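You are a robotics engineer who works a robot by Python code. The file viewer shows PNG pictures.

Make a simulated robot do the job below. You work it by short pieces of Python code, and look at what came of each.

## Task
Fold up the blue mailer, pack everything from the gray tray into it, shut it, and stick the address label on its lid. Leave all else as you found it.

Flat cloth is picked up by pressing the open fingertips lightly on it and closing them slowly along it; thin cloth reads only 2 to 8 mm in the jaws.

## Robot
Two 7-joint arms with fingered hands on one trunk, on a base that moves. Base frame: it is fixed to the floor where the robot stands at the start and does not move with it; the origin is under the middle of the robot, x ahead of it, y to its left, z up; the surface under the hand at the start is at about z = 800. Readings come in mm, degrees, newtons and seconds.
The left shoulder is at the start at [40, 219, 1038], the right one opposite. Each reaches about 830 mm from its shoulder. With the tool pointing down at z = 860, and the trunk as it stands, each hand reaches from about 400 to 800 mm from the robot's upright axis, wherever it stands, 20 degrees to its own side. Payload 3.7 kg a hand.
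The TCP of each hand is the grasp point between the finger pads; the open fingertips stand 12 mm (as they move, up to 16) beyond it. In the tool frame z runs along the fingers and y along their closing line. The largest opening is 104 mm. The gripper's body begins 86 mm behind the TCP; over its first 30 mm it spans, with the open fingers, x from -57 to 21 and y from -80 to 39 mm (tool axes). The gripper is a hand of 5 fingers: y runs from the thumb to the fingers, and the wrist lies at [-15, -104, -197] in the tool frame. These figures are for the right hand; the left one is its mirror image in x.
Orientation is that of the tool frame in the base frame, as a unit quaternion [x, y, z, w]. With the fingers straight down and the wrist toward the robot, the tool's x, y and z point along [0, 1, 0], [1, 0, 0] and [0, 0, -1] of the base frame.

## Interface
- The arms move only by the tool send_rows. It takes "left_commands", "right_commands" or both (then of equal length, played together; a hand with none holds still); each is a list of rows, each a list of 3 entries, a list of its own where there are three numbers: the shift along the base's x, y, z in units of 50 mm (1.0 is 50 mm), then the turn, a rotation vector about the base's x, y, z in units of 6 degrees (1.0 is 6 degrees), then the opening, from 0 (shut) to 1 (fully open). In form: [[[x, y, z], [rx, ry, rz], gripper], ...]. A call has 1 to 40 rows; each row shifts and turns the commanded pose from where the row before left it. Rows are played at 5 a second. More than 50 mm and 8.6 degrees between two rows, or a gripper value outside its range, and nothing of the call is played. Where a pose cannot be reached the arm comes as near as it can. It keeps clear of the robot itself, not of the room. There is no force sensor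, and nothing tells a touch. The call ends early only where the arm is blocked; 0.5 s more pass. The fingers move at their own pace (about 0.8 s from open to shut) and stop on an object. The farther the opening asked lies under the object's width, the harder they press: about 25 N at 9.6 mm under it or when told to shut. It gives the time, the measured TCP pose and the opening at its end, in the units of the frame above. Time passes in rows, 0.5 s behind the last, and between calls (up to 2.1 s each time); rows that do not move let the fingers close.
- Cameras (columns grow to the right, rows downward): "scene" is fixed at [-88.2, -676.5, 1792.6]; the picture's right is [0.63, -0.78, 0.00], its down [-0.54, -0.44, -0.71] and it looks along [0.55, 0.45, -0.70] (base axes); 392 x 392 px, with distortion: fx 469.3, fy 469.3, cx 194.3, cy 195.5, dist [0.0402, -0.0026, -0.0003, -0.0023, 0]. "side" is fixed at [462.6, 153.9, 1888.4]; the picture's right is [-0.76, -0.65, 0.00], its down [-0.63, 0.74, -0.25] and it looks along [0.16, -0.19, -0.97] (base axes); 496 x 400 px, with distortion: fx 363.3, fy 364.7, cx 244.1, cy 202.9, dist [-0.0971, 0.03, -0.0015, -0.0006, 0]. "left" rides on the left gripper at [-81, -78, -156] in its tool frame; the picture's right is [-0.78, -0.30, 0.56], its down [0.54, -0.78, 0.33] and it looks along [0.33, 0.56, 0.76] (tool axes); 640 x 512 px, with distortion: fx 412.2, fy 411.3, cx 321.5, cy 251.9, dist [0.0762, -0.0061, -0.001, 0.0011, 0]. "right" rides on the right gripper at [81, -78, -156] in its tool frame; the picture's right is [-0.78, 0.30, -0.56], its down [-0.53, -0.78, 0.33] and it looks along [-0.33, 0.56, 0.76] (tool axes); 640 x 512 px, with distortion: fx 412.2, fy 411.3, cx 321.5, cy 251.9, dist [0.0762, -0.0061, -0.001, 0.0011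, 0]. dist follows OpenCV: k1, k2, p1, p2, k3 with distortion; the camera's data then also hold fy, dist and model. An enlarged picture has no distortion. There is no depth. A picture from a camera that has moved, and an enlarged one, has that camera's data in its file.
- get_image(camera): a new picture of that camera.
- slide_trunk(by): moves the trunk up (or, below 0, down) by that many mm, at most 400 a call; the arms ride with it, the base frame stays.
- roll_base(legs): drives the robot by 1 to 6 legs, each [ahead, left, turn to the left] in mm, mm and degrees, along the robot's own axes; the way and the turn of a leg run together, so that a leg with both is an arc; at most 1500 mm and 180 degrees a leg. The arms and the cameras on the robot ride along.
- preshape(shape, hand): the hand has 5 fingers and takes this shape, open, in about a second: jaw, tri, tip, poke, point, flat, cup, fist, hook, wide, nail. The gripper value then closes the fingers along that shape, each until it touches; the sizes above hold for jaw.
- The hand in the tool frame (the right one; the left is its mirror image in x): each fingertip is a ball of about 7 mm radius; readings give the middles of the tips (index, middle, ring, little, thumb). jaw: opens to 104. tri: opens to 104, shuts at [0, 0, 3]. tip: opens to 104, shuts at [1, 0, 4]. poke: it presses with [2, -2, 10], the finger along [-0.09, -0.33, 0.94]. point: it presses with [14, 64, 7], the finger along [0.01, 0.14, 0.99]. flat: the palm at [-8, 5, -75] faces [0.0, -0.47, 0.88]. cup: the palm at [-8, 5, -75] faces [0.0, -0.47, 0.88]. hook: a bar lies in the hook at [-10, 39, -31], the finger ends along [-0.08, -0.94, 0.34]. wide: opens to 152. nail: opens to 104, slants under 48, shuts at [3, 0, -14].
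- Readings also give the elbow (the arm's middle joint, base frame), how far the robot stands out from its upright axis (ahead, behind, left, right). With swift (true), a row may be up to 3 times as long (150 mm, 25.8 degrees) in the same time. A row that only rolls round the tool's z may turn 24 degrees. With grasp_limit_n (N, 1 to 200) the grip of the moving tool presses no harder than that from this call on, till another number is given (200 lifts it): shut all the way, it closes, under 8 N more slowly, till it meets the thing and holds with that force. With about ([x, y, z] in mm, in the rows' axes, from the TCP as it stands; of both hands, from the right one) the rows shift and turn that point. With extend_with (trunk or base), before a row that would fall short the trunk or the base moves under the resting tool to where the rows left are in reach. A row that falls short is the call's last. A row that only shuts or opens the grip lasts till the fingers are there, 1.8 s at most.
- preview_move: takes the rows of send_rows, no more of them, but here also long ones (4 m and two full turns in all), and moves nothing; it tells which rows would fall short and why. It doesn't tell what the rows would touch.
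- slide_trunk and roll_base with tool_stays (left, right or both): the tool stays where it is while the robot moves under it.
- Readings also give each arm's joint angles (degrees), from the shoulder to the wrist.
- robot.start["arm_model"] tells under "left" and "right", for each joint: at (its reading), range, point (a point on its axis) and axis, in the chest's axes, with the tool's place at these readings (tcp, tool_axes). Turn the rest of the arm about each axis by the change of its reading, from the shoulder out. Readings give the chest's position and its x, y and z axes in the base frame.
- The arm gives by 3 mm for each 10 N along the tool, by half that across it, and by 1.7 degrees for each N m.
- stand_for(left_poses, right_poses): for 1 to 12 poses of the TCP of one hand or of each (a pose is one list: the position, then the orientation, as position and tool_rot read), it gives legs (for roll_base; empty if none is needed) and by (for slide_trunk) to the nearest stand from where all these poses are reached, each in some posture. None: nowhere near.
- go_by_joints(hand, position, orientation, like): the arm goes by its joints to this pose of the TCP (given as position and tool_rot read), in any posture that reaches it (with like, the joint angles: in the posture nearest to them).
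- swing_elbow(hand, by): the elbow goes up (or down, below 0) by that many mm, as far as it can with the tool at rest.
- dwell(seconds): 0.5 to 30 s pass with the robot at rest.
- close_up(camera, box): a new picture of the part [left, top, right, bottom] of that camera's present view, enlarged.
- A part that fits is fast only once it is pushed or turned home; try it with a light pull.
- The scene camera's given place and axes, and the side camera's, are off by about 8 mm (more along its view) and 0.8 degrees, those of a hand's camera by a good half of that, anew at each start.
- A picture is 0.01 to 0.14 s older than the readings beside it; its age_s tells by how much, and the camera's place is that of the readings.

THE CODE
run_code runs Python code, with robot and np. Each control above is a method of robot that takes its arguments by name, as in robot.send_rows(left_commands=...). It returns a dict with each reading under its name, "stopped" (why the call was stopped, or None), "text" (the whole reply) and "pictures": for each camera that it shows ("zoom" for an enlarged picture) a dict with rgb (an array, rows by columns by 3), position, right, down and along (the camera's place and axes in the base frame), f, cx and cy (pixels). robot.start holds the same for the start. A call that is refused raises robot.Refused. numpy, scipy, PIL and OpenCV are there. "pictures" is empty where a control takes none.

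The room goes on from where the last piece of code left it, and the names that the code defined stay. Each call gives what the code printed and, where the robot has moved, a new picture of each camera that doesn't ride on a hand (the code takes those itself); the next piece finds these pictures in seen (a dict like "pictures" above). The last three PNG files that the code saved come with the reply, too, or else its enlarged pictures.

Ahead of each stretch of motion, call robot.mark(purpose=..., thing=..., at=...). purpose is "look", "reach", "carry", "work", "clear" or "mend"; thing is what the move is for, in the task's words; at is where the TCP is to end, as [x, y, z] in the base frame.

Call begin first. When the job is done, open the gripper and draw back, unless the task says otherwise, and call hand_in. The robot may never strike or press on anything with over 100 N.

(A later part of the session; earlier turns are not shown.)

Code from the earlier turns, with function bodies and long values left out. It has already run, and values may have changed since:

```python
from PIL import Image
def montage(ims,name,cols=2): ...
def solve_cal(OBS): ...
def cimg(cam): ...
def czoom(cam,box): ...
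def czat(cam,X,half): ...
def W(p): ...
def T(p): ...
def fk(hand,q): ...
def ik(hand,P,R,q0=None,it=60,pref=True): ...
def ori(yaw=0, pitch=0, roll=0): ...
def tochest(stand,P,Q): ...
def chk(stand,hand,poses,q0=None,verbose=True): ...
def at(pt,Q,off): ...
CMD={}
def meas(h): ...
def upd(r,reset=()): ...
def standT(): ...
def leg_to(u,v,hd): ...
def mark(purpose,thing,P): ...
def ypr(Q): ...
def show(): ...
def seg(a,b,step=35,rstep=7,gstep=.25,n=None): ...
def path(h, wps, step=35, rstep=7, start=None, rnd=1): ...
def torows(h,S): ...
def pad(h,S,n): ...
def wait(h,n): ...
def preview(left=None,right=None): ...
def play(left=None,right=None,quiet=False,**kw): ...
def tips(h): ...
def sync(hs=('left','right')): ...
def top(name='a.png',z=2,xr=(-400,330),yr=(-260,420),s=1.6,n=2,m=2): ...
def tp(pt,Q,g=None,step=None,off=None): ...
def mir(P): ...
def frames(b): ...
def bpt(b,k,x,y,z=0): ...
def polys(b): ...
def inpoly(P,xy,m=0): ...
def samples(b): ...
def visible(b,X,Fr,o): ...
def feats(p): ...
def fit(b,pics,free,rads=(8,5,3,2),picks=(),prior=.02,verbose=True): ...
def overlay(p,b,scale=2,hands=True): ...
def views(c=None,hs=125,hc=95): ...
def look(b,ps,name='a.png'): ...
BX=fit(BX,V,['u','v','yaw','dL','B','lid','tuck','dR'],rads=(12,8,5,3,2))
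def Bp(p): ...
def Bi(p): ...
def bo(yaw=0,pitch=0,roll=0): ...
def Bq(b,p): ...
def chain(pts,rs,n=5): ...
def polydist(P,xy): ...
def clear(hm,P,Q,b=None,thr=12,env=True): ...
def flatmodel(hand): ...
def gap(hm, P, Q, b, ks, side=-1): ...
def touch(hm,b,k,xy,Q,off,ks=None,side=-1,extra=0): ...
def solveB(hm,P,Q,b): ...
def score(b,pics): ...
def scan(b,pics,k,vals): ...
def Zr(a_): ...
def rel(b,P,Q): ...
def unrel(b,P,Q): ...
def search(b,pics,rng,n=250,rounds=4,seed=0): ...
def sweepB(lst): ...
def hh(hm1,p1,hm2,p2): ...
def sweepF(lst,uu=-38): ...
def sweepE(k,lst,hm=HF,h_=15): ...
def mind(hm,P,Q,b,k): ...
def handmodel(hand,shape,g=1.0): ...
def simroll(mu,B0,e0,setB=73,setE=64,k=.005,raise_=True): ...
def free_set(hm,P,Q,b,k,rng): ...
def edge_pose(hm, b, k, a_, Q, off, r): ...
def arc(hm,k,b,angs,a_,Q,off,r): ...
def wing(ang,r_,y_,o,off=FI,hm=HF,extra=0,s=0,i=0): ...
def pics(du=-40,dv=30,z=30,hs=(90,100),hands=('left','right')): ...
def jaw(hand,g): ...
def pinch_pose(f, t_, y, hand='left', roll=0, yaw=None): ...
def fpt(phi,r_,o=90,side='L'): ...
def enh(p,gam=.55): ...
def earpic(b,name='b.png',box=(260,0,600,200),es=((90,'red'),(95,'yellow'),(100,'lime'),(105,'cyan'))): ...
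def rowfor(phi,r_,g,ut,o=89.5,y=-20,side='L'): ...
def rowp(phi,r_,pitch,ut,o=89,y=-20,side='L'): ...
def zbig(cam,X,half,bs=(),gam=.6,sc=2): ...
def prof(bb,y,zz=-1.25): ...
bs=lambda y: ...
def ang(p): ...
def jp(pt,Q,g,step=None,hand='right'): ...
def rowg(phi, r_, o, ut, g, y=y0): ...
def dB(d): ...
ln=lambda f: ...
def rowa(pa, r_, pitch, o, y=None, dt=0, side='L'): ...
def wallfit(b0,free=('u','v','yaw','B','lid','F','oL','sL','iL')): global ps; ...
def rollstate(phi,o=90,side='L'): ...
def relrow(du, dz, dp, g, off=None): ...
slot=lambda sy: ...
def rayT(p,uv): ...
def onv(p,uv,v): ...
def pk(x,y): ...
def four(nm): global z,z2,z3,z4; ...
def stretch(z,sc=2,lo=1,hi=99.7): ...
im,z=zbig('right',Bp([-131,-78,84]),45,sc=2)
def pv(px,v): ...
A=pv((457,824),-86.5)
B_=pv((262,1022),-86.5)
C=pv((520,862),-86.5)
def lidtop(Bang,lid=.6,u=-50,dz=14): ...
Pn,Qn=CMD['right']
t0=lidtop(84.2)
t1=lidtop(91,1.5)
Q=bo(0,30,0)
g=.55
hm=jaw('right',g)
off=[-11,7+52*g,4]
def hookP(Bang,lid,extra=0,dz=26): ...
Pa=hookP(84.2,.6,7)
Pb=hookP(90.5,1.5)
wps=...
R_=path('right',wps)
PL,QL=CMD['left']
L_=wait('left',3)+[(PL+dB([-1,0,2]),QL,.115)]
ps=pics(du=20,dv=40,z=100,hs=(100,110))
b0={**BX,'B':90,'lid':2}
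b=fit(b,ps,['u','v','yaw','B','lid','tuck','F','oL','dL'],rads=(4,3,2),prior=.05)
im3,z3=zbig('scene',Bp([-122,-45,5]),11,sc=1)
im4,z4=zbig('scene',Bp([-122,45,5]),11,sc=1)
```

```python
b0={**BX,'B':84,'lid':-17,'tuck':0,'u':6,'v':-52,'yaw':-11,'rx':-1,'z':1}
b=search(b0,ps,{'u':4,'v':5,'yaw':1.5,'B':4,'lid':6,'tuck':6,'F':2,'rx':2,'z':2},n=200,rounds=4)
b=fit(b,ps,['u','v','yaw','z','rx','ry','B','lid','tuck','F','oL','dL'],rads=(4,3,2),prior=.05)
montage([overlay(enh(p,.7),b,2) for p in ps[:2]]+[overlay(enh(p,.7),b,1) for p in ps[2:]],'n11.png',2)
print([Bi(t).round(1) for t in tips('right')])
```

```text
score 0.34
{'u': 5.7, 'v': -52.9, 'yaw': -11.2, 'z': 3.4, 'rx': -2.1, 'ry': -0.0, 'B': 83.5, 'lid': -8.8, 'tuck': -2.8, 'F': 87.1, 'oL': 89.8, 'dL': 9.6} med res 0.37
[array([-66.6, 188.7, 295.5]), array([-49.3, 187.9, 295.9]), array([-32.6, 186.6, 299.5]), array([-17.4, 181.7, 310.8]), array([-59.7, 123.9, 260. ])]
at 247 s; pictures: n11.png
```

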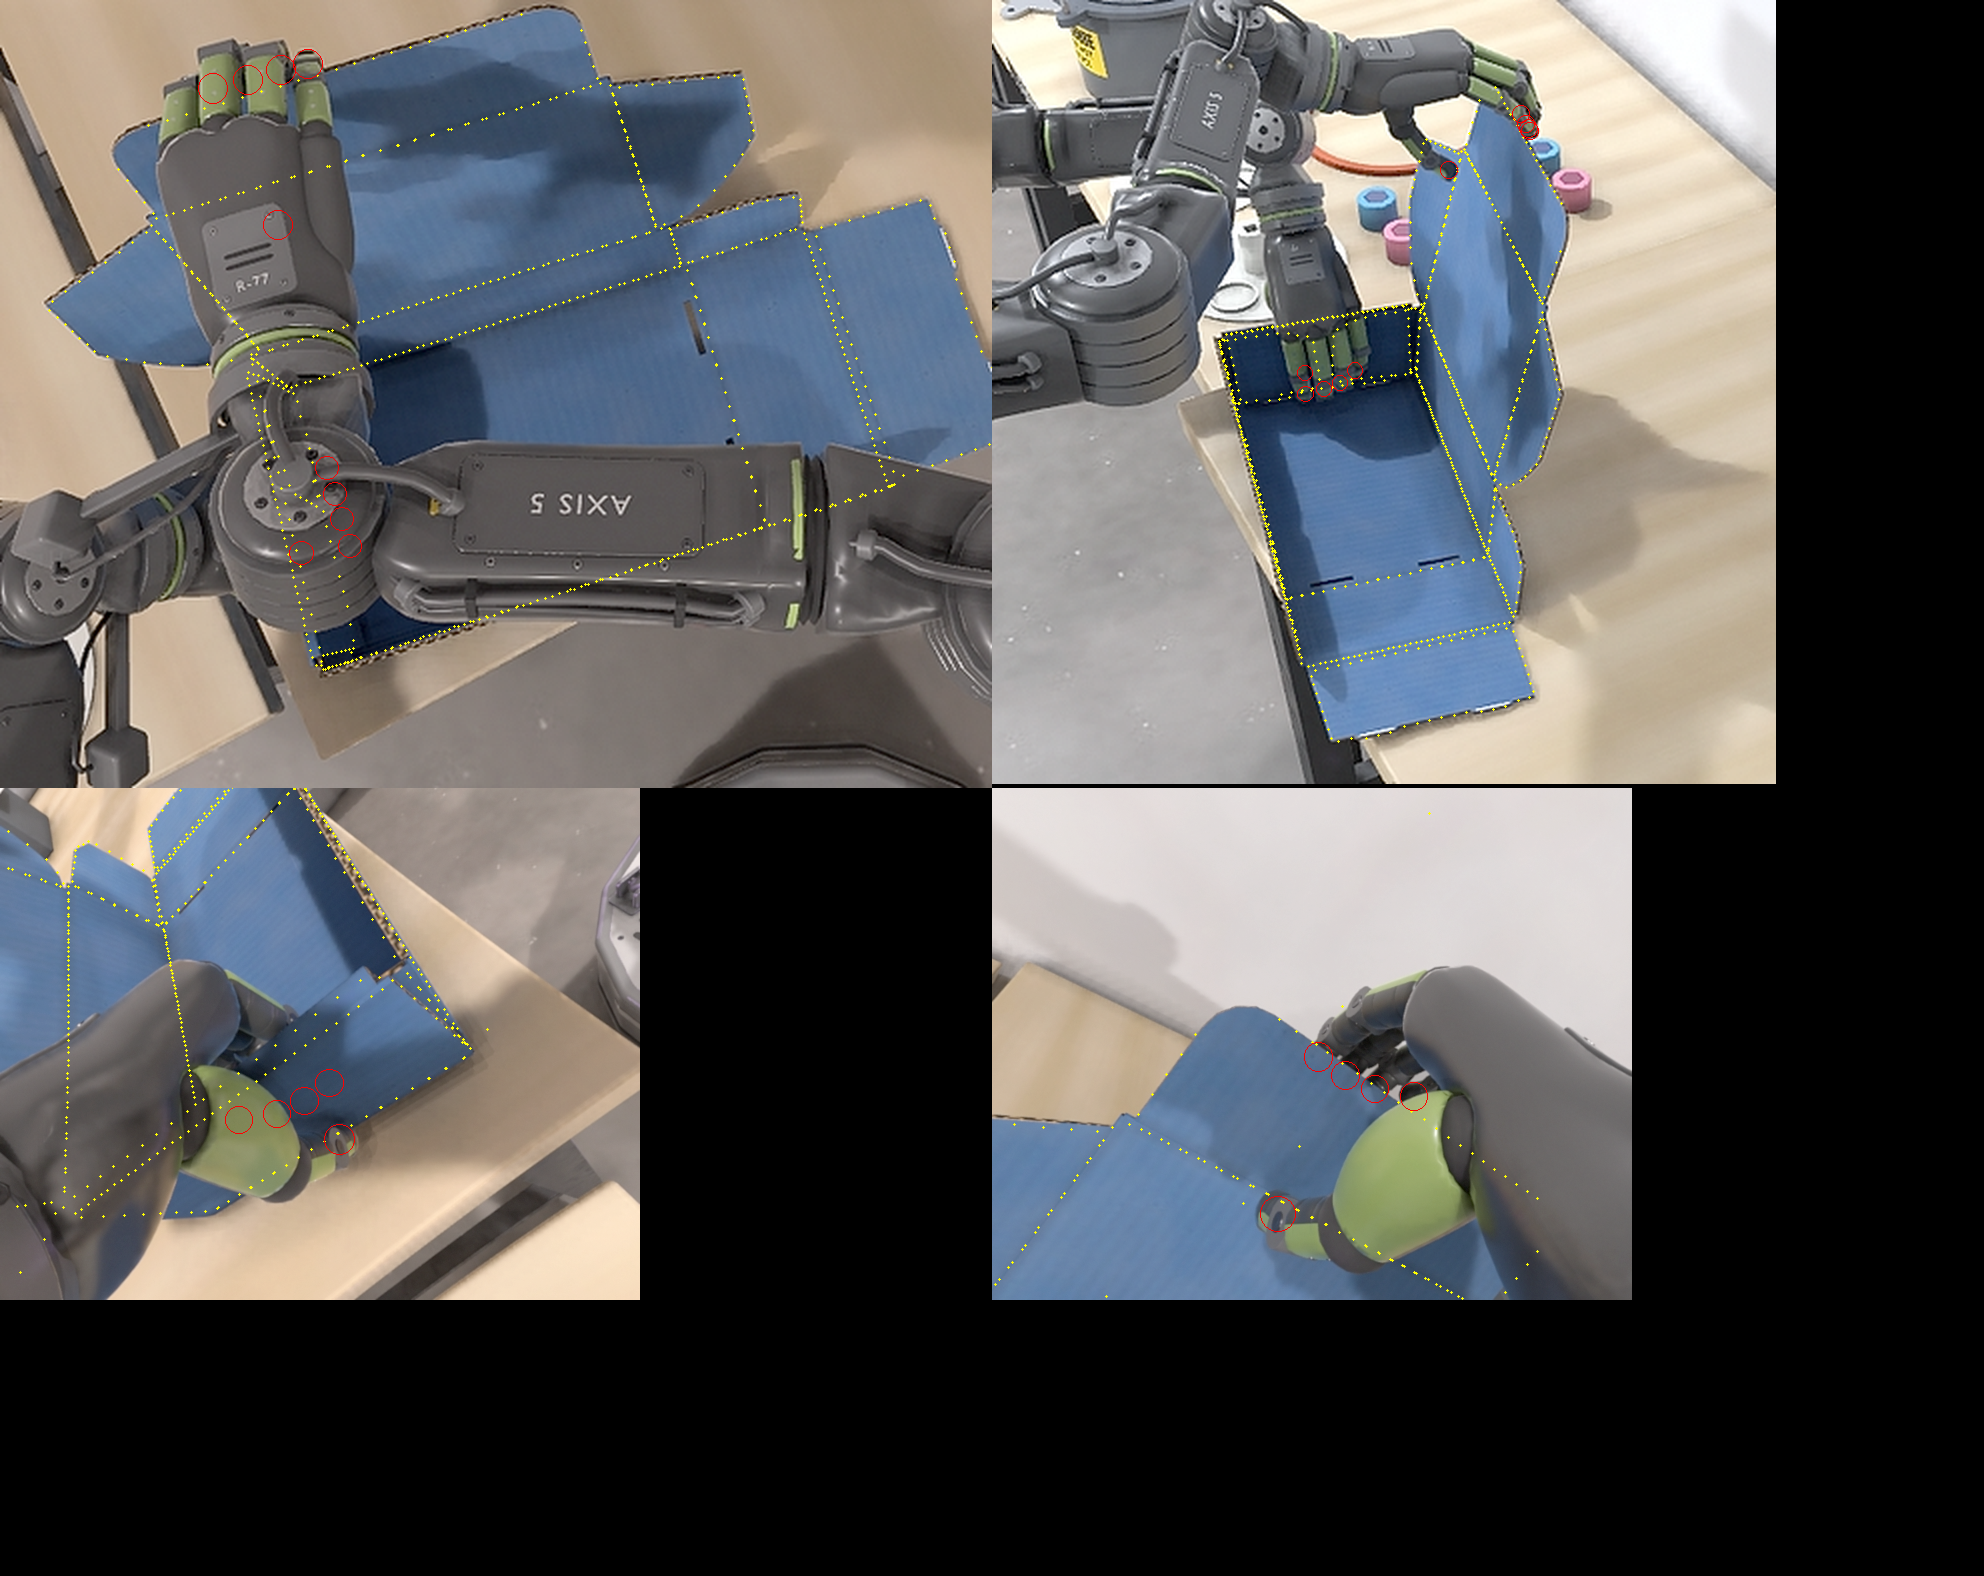

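```python
BX.update(u=6,v=-53,yaw=-11.2,B=83.5,F=87)
Pn,Qn=CMD['right']; g=.55
wps=[jp(Bp([-50,140,288]),Qn,g,28), jp(Bp([-50,80,291]),Qn,g,15)]
R_=path('right',wps)
for p_,q_,g_ in R_: print(Bi(p_).round(0),hh(jaw('right',g_),(p_,q_),jaw('left',.1),CMD['left']))
print(clear(jaw('right',g),*R_[-1][:2],{**BX,'B':89,'lid':5},thr=15))
mark('work','back wall of the blue mailer',R_[-1][0])
play(right=R_)
ps=pics(du=20,dv=40,z=100,hs=(100,110))
b0={**BX,'B':87,'lid':7}
b=search(b0,ps,{'u':3,'v':4,'yaw':1.5,'B':4,'lid':6,'tuck':4,'F':2},n=200,rounds=4)
b=fit(b,ps,['u','v','yaw','B','lid','tuck','F','oL','dL'],rads=(4,3,2),prior=.05)
montage([overlay(enh(p,.7),b,2) for p in ps[:2]]+[overlay(enh(p,.7),b,1) for p in ps[2:]],'n12.png',2)
```

```text
[-59. 128. 278.] cam-wrist 103
[-61. 107. 274.] cam-wrist 103
[-61.  95. 274.] cam-wrist 107
[-61.  83. 275.] thumb-wrist 111
[-61.  71. 275.] thumb-wrist 108
[-61.  59. 276.] thumb-wrist 105
[-61.  47. 277.] thumb-wrist 103
['index/tuck+ -9', 'middle/tuck- -2', 'ring/tuck- -6', 'little/tuck+ -7']
left P [-120.6  -43.8   23.3] ypr [-101.8   -1.7   -0.3] w 11.8 jaw dev [ 0.6  1.1 -0.9] 0.5deg q [53, 20, -46, 61, 80, -83, -72]
right P [-44.7   5.5 276.8] ypr [-11.6  29.9  -0.4] w 57.4 jaw dev [0.3 0.3 0.1] 0.5deg q [87, 8, -84, 94, 20, -94, 86]
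stand [ -54.9 -586.4   -4.9  149. ] t 249.2
score 0.41
{'u': 4.1, 'v': -53.7, 'yaw': -11.2, 'B': 90.2, 'lid': 7.0, 'tuck': 0.6, 'F': 85.6, 'oL': 92.5, 'dL': 8.5} med res 0.48
at 249 s; pictures: scene, side, n12.png
```

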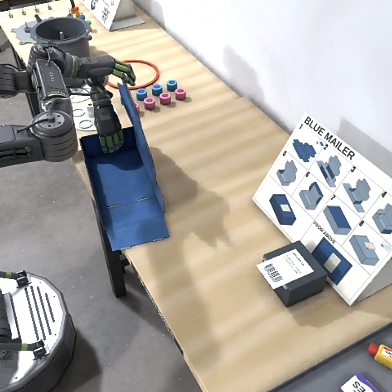

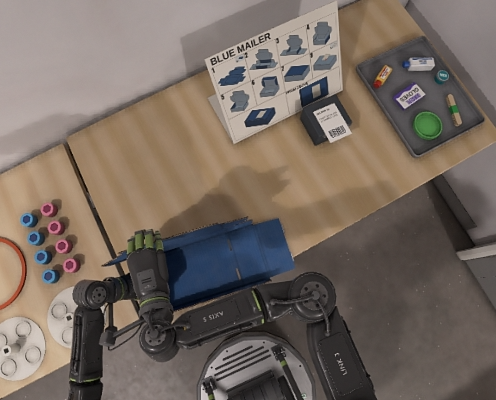

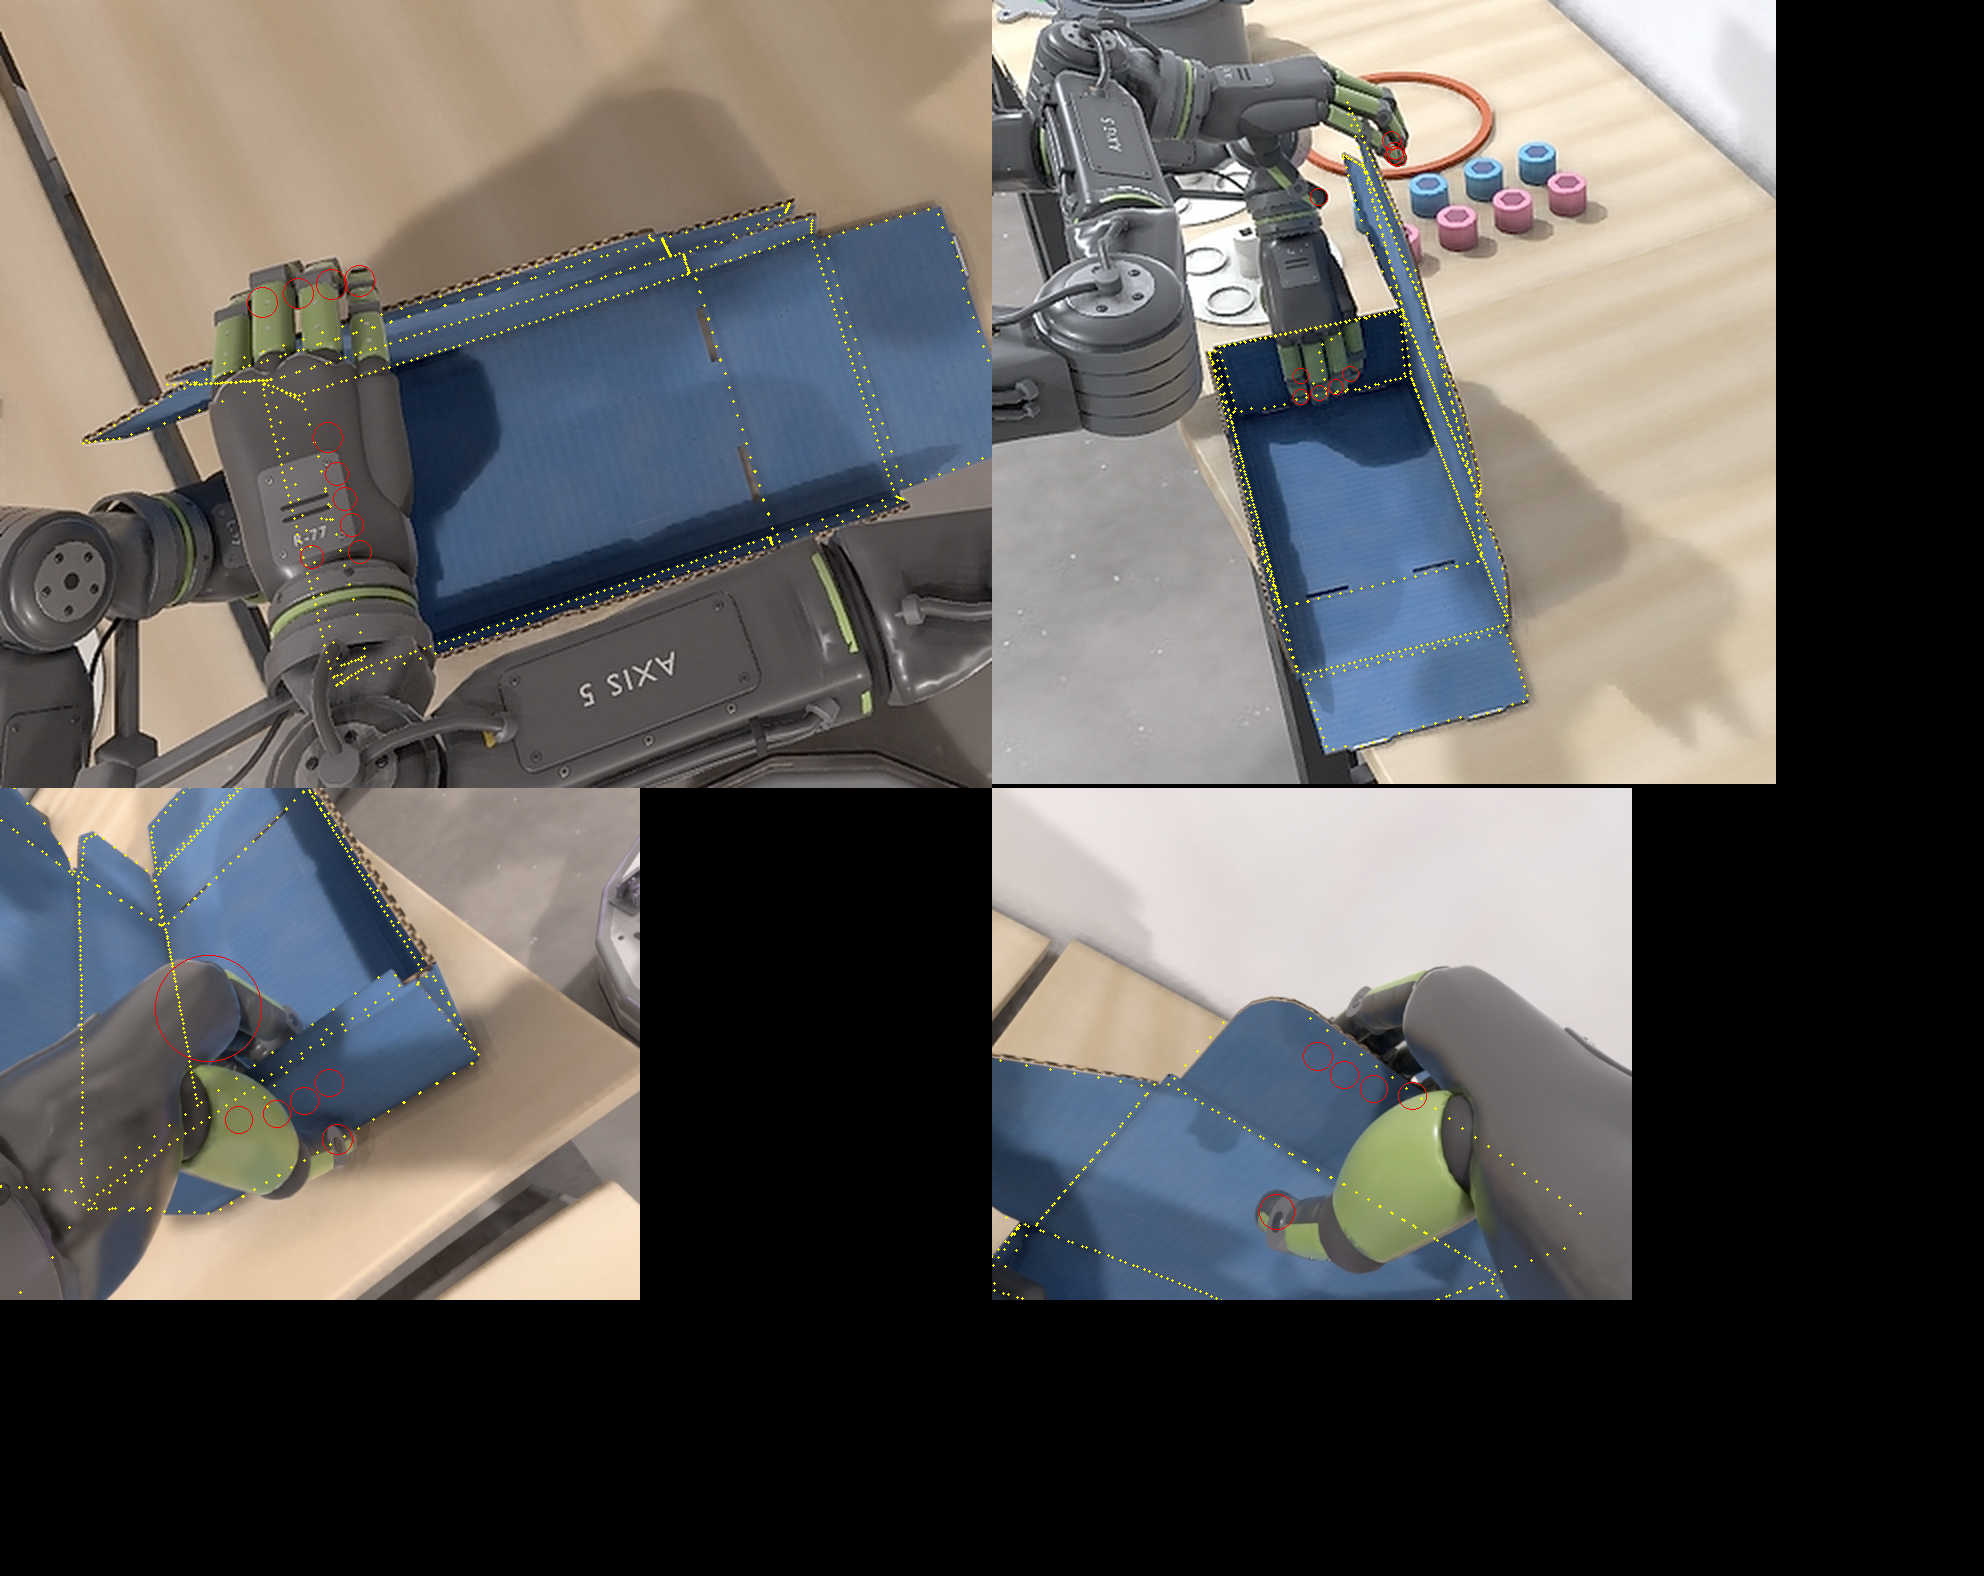

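```python
BX.update(u=5.5,v=-54,yaw=-11.2,B=90,lid=7,F=86)
PL,QL=CMD['left']; print(Bi(PL),Bi(meas('left')[0]))
L_=[(PL+dB([0,0,0]),QL,.05),(PL+dB([0,0,0]),QL,.0),(PL+dB([0,0,-3]),QL,.0),(PL+dB([0,0,-6]),QL,.0)]
mark('work','left side wall tabs',L_[-1][0])
play(left=L_)
im3,z3=zbig('scene',Bp([-122,-45,5]),11,sc=1); im4,z4=zbig('scene',Bp([-122,45,5]),11,sc=1)
im2,z2=zbig('left',Bp([-128,-72,82]),60,sc=1); im5,z5=zbig('scene',Bp([-128,80,70]),11,sc=1)
montage([im3.resize((640,640)),im4.resize((640,640)),im2,im5.resize((640,640))],'n13.png',2)
```

```text
[-126.03426301  -15.74747187   24.22077264] [-125.70377254  -14.53399595   23.3       ]
left P [-119.2  -42.9   22.2] ypr [-1.02e+02 -1.50e+00 -1.00e-01] w 7.3 jaw dev [2. 2. 4.] 0.7deg q [53, 20, -46, 60, 80, -83, -73]
right P [-45.    5.4 276.9] ypr [-11.6  29.8  -0.4] w 57.4 jaw dev [-0.1  0.1  0.2] 0.5deg q [87, 8, -84, 94, 20, -94, 86]
stand [ -54.9 -586.4   -4.8  149.1] t 250.4
at 250 s; pictures: scene, side, n13.png
```

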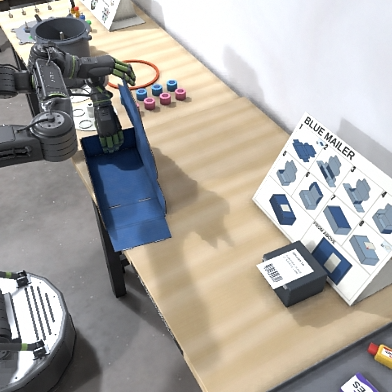

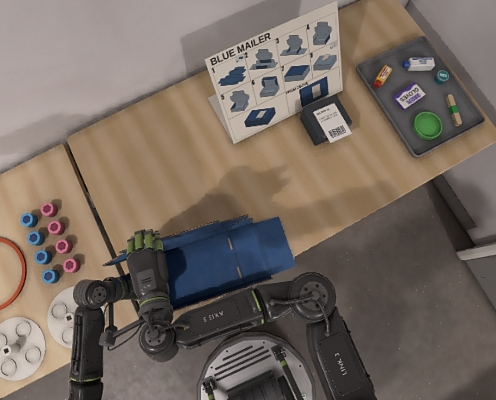

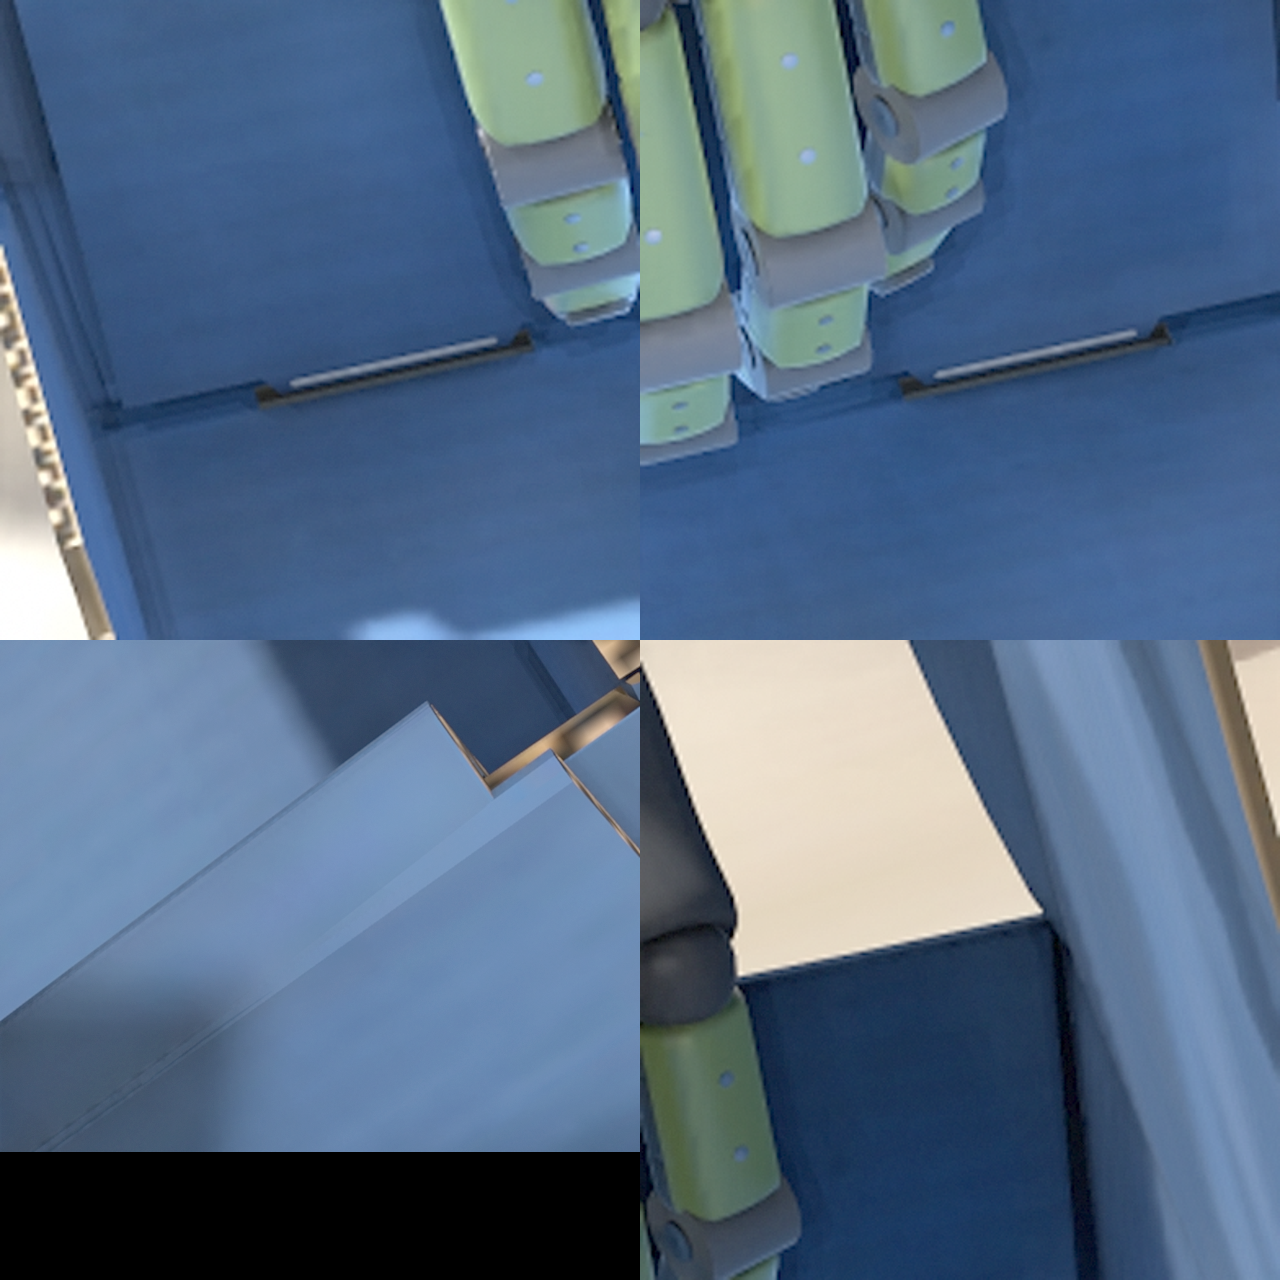

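```python
BX.update(u=8.5,v=-54,yaw=-11.4)
Pn,Qn=CMD['right']; g=.3; IO=[6,7+52*g,4]; Q=bo(2.5,30,0)
tgt=np.array([-126.,-95.,0]); print(Bi(tgt))
Pa,_=at(tgt+[0,0,96],Q,IO); Pb,_=at(tgt+[0,0,82],Q,IO)
wps=[(Pn+dB([0,32,8]),Qn,.55,17),(Pn+dB([0,40,48]),Qn,.5,25),(Pn+dB([-5,-30,50]),Qn,.45,40),(Pa+dB([25,-5,100]),Q,.35,48),(Pa+dB([2,0,20]),Q,g,40),(Pa,Q,g,12),(Pb,Q,g,7)]
R_=path('right',wps)
for p_,q_,g_ in R_: print(Bi(p_).round(0),clear(jaw('right',g_),p_,q_,{**BX,'B':87,'lid':2},thr=10),hh(jaw('right',g_),(p_,q_),jaw('left',.1),CMD['left']))
preview(right=R_)
```

```text
[-123.74252203  -66.77603044    0.        ]
[-64.  64. 281.] ['index/tuck+ -9', 'middle/tuck- -9', 'ring/tuck+ -8', 'little/tuck+ -1'] thumb-wrist 110
[-64.  80. 285.] ['index/tuck- 0', 'middle/tuck- 7', 'ring/tuck- 4', 'little/tuck- -2'] thumb-wrist 115
[-64.  84. 305.] [] thumb-wrist 124
[-65.  78. 320.] [] thumb-wrist 129
[-67.  53. 326.] [] thumb-wrist 125
[-70.  19. 318.] [] thumb-wrist 116
[-75. -10. 292.] [] thumb-wrist 105
[-80. -38. 257.] [] index-wrist 90
[-86. -65. 223.] [] index-wrist 77
[-92. -86. 190.] [] index-wrist 70
[-99. -91. 161.] [] index-palm 51
[-107.  -90.  135.] [] index-palm 32
[-115.  -88.  108.] [] index-palm 21
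[-116.  -88.   98.] ['thumb/F- 6'] middle-palm 19
[-117.  -88.   88.] ['thumb/F- 6', 'index/oL+ 10', 'index/sL- 5', 'index/iL- 5'] middle-palm 18
[-117.  -88.   81.] ['thumb/F- 7', 'index/eFL+ 6', 'index/oL+ 4', 'index/sL- -2', 'index/iL- -2'] middle-palm 17
[-117.  -88.   74.] ['thumb/F- 7', 'index/eFL+ -1', 'index/oL+ -0', 'index/sL+ -6', 'index/iL- -6'] middle-palm 16
preview 17 every row is in reach
right fingertips at the last pose, as now bent (base frame): [[636.0, 339.0, 889.0], [627.0, 324.0, 889.0], [618.0, 310.0, 893.0], [607.0, 301.0, 904.0], [578.0, 366.0, 853.0]]
at 250 s; pictures: scene, side
```

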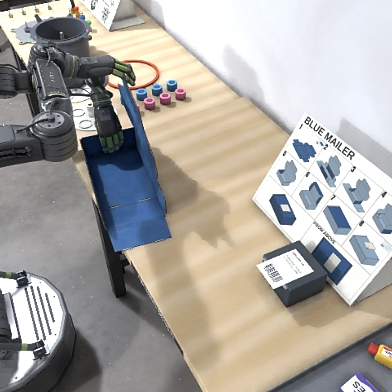

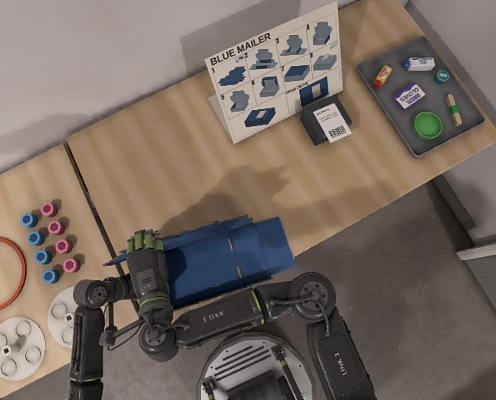

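```python
R_=path('right',wps[:-1])
mark('reach','top of the left side wall',Pa)
play(right=R_)
ps=pics(du=20,dv=40,z=100,hs=(100,110))
b0={**BX,'B':87,'lid':2}
b=search(b0,ps,{'u':3,'v':3,'yaw':1,'B':3,'lid':3,'F':2},n=150,rounds=3)
b=fit(b,ps,['u','v','yaw','B','lid','F','oL','dL'],rads=(4,3,2),prior=.05)
im,z=zbig('right',Bp([-128,-75,84]),60,sc=1.5) if False else zbig('right',Bp([-128,-75,84]),60,sc=1)
im2,z2=zbig('left',Bp([-128,-72,82]),60,sc=1)
montage([overlay(enh(p,.7),b,2) for p in ps[:2]]+[im,im2],'n14.png',2)
```

```text
left P [-119.2  -43.1   22.1] ypr [-1.019e+02 -1.500e+00 -1.000e-01] w 7.4 jaw dev [2.  1.9 3.9] 0.6deg q [53, 20, -46, 60, 80, -83, -73]
right P [-123.  -116.8   90.1] ypr [-8.8 30.  -0.2] w 31.5 jaw dev [0.5 0.4 1.9] 0.2deg q [62, -2, -99, 97, -4, -104, 100]
stand [ -54.9 -586.4   -4.8  150.7] t 253.9
score 0.44
{'u': 7.9, 'v': -53.1, 'yaw': -10.7, 'B': 88.5, 'lid': 1.9, 'F': 87.0, 'oL': 91.8, 'dL': 10.2} med res 0.51
at 254 s; pictures: scene, side, n14.png
```

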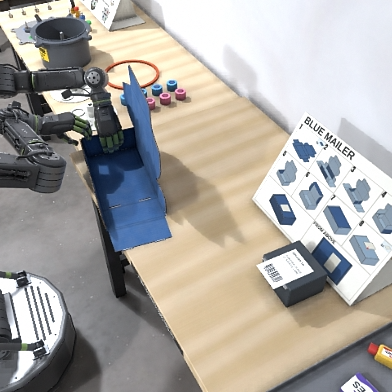

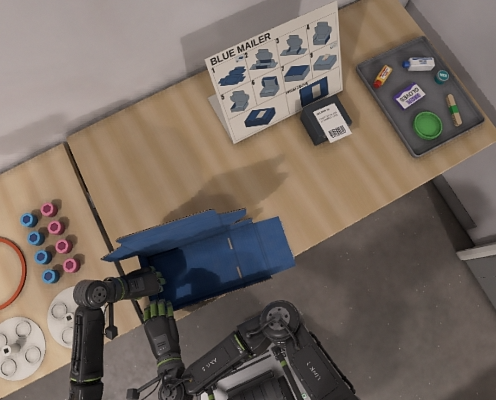

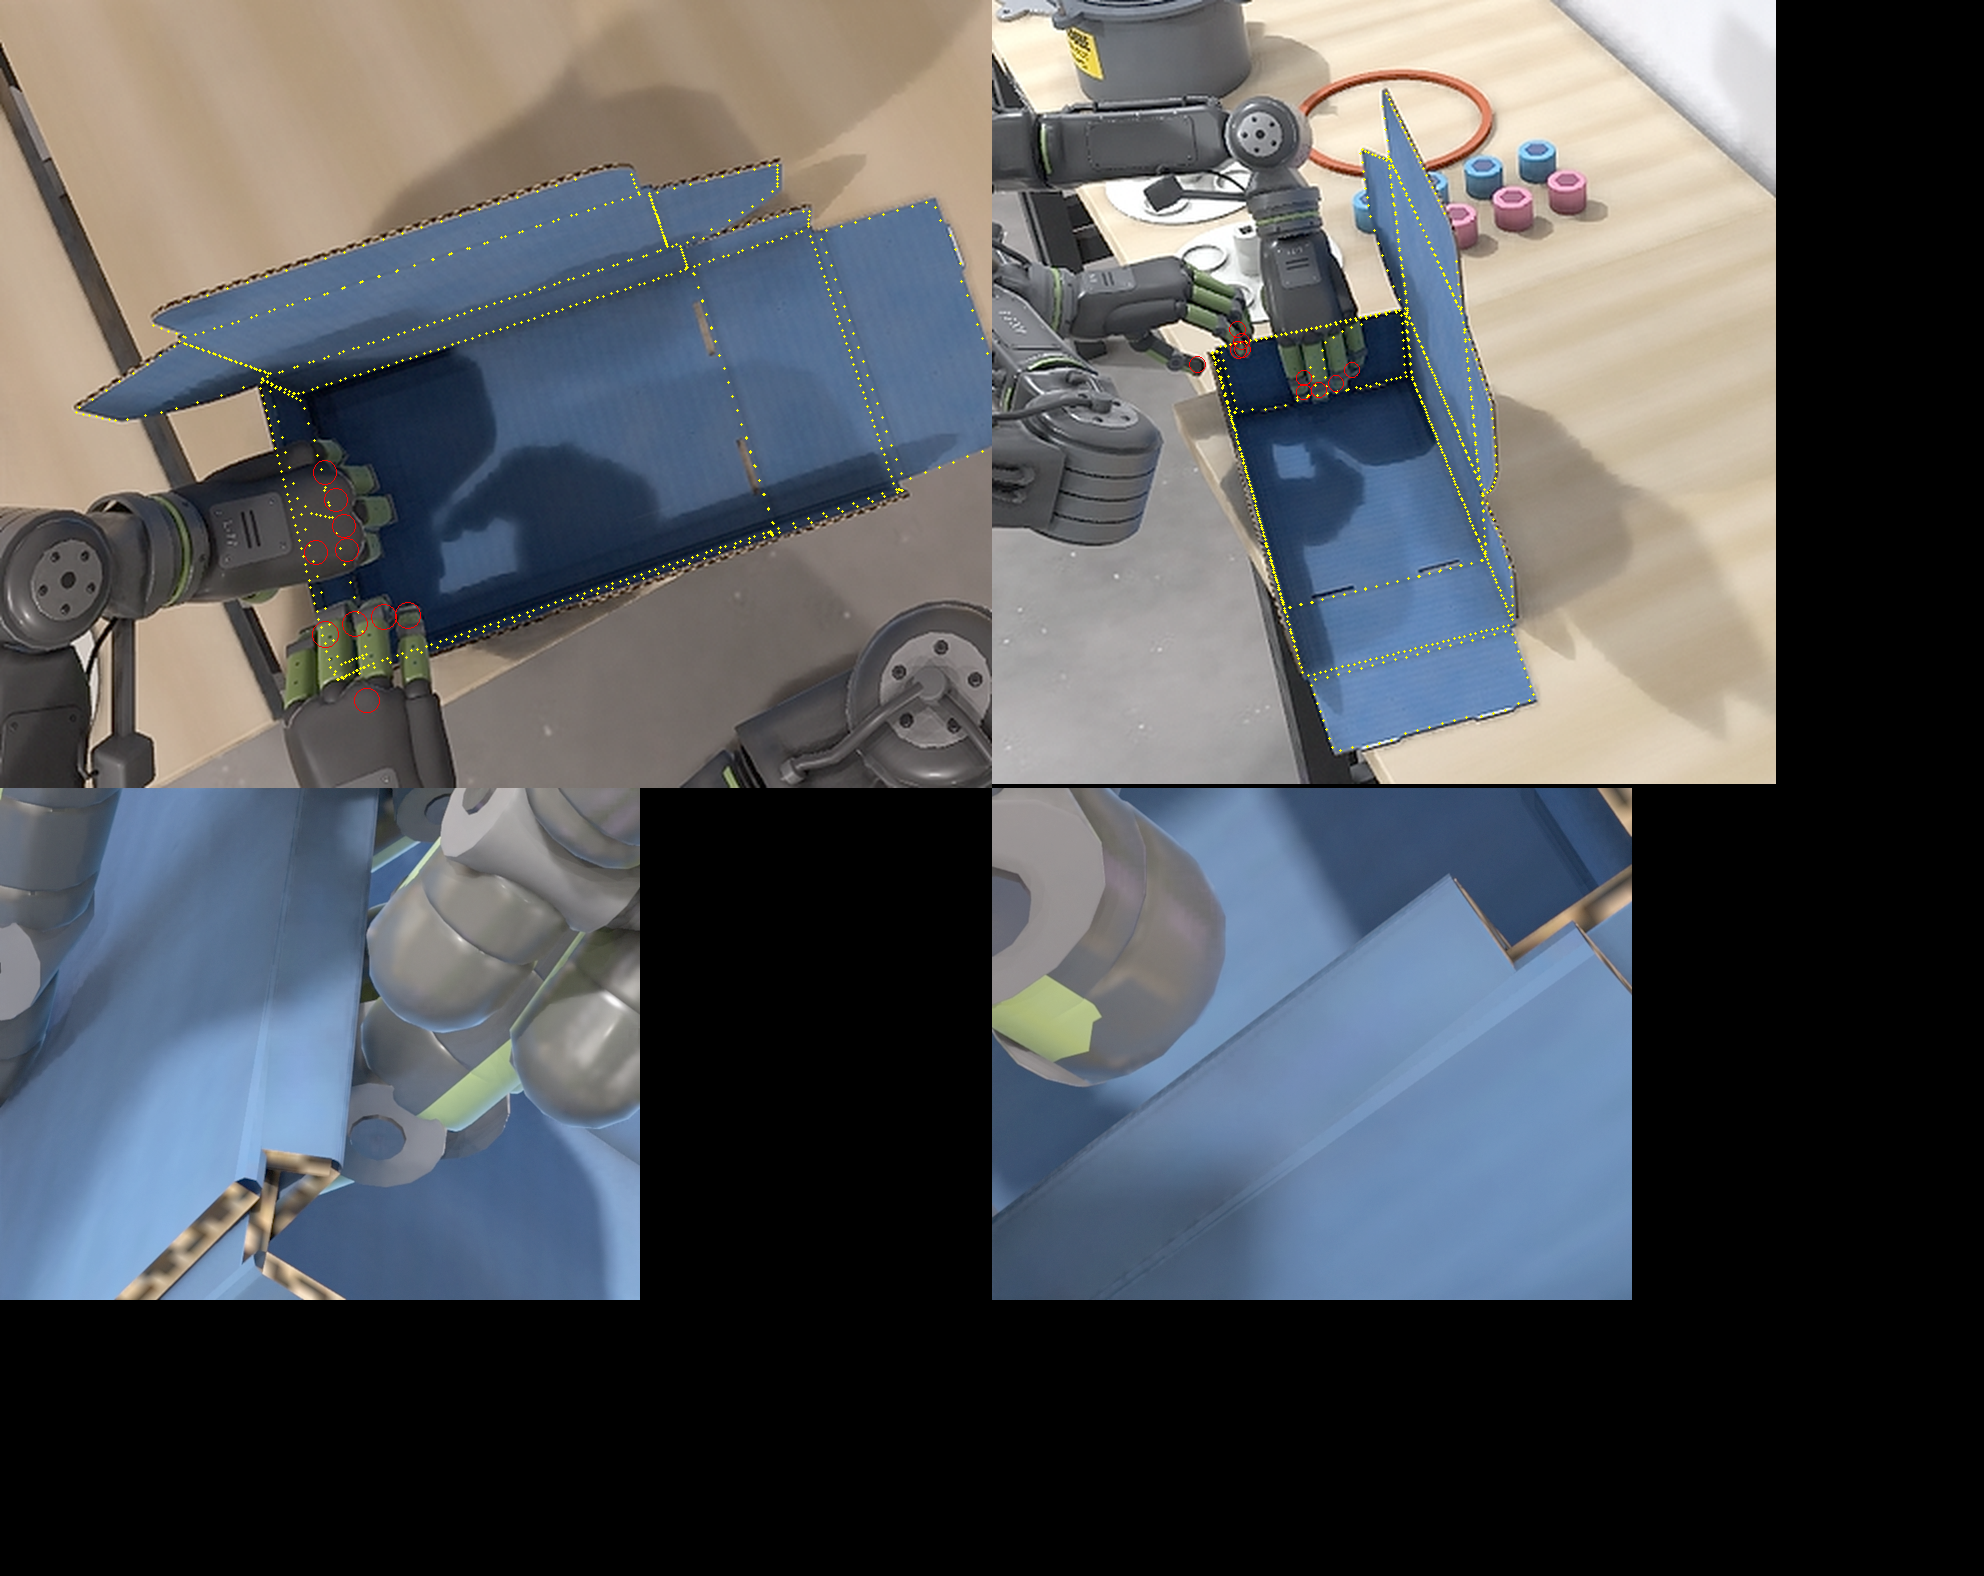

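```python
BX.update({k:b[k] for k in ('u','v','yaw','B','lid','F','dL')})
P3,Q=CMD['right']
R_=path('right',[(P3+dB([-1.8,0,-5]),Q,.3,8),(P3+dB([-1.8,0,-17]),Q,.3,5)])
R_+= [R_[-1]]*2
PL,QL=CMD['left']
L_=wait('left',2)+[(PL+dB([0,0,1]),QL,.06),(PL+dB([0,0,2]),QL,.06)]
mark('work','left side wall tabs',R_[-1][0])
play(left=L_,right=R_)
print([Bi(t).round(1) for t in tips('right')])
four('n15.png')
```

```text
left P [-119.3  -43.5   22.1] ypr [-101.8   -1.6   -0.2] w 9.8 jaw dev [1.9 1.4 1.9] 0.5deg q [53, 20, -46, 60, 80, -83, -73]
right P [-125.3 -117.1   81.2] ypr [-8.9 31.2  0.4] w 32.3 jaw dev [-0.1 -0.2 10. ] 1.2deg q [56, -2, -95, 95, -12, -102, 96]
stand [ -54.8 -586.5   -4.8  150.2] t 255.6
[array([-125.6,  -65.3,   90.2]), array([-108.5,  -65.2,   89.7]), array([-91.5, -66.7,  93. ]), array([-76.2, -70.9, 104.1]), array([-118.2, -106. ,   66.4])]
at 256 s; pictures: scene, side, n15.png
```

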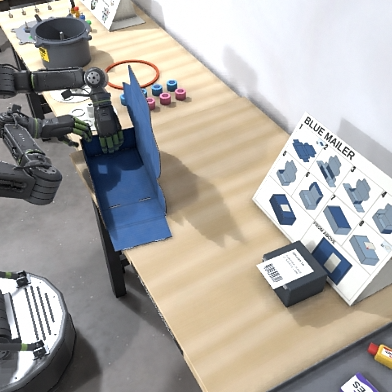

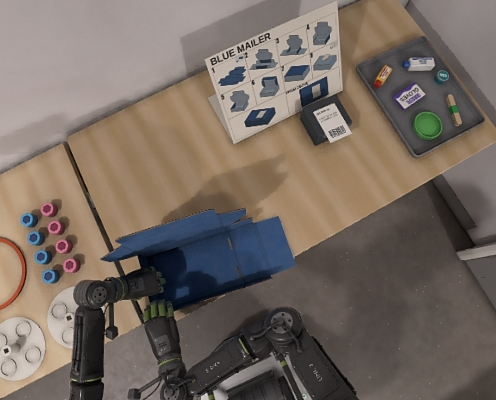

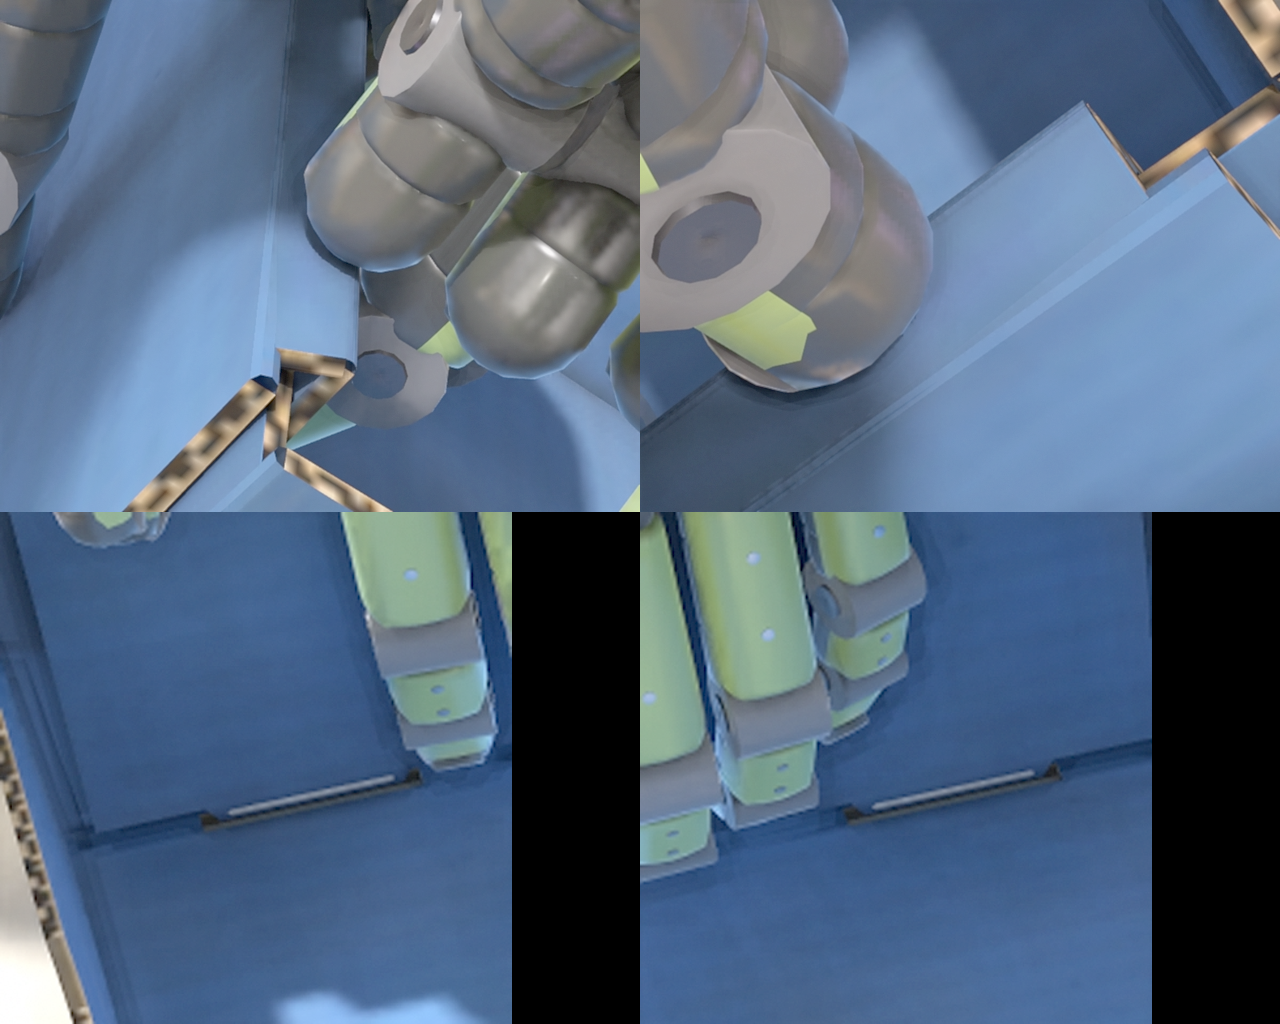

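```python
za=czat('side',W(Bp([293,45,3])),7); zb=czat('scene',W(Bp([293,45,3])),7)
zc=czat('side',W(Bp([213,75,3])),7); zd=czat('scene',W(Bp([213,75,3])),7)
montage([stretch(za,1.6),stretch(zb,1.6),stretch(zc,1.6),stretch(zd,1.6)],'n16.png',2)
ze=czoom('scene',[255,115,392,305]); zf=czoom('side',[205,0,345,145])
montage([Image.fromarray(ze['rgb']).resize((ze['rgb'].shape[1]*2,ze['rgb'].shape[0]*2),Image.LANCZOS),Image.fromarray(zf['rgb']).resize((zf['rgb'].shape[1]*2,zf['rgb'].shape[0]*2),Image.LANCZOS)],'n17.png',2)
```

```text
at 256 s; pictures: n16.png, n17.png
```

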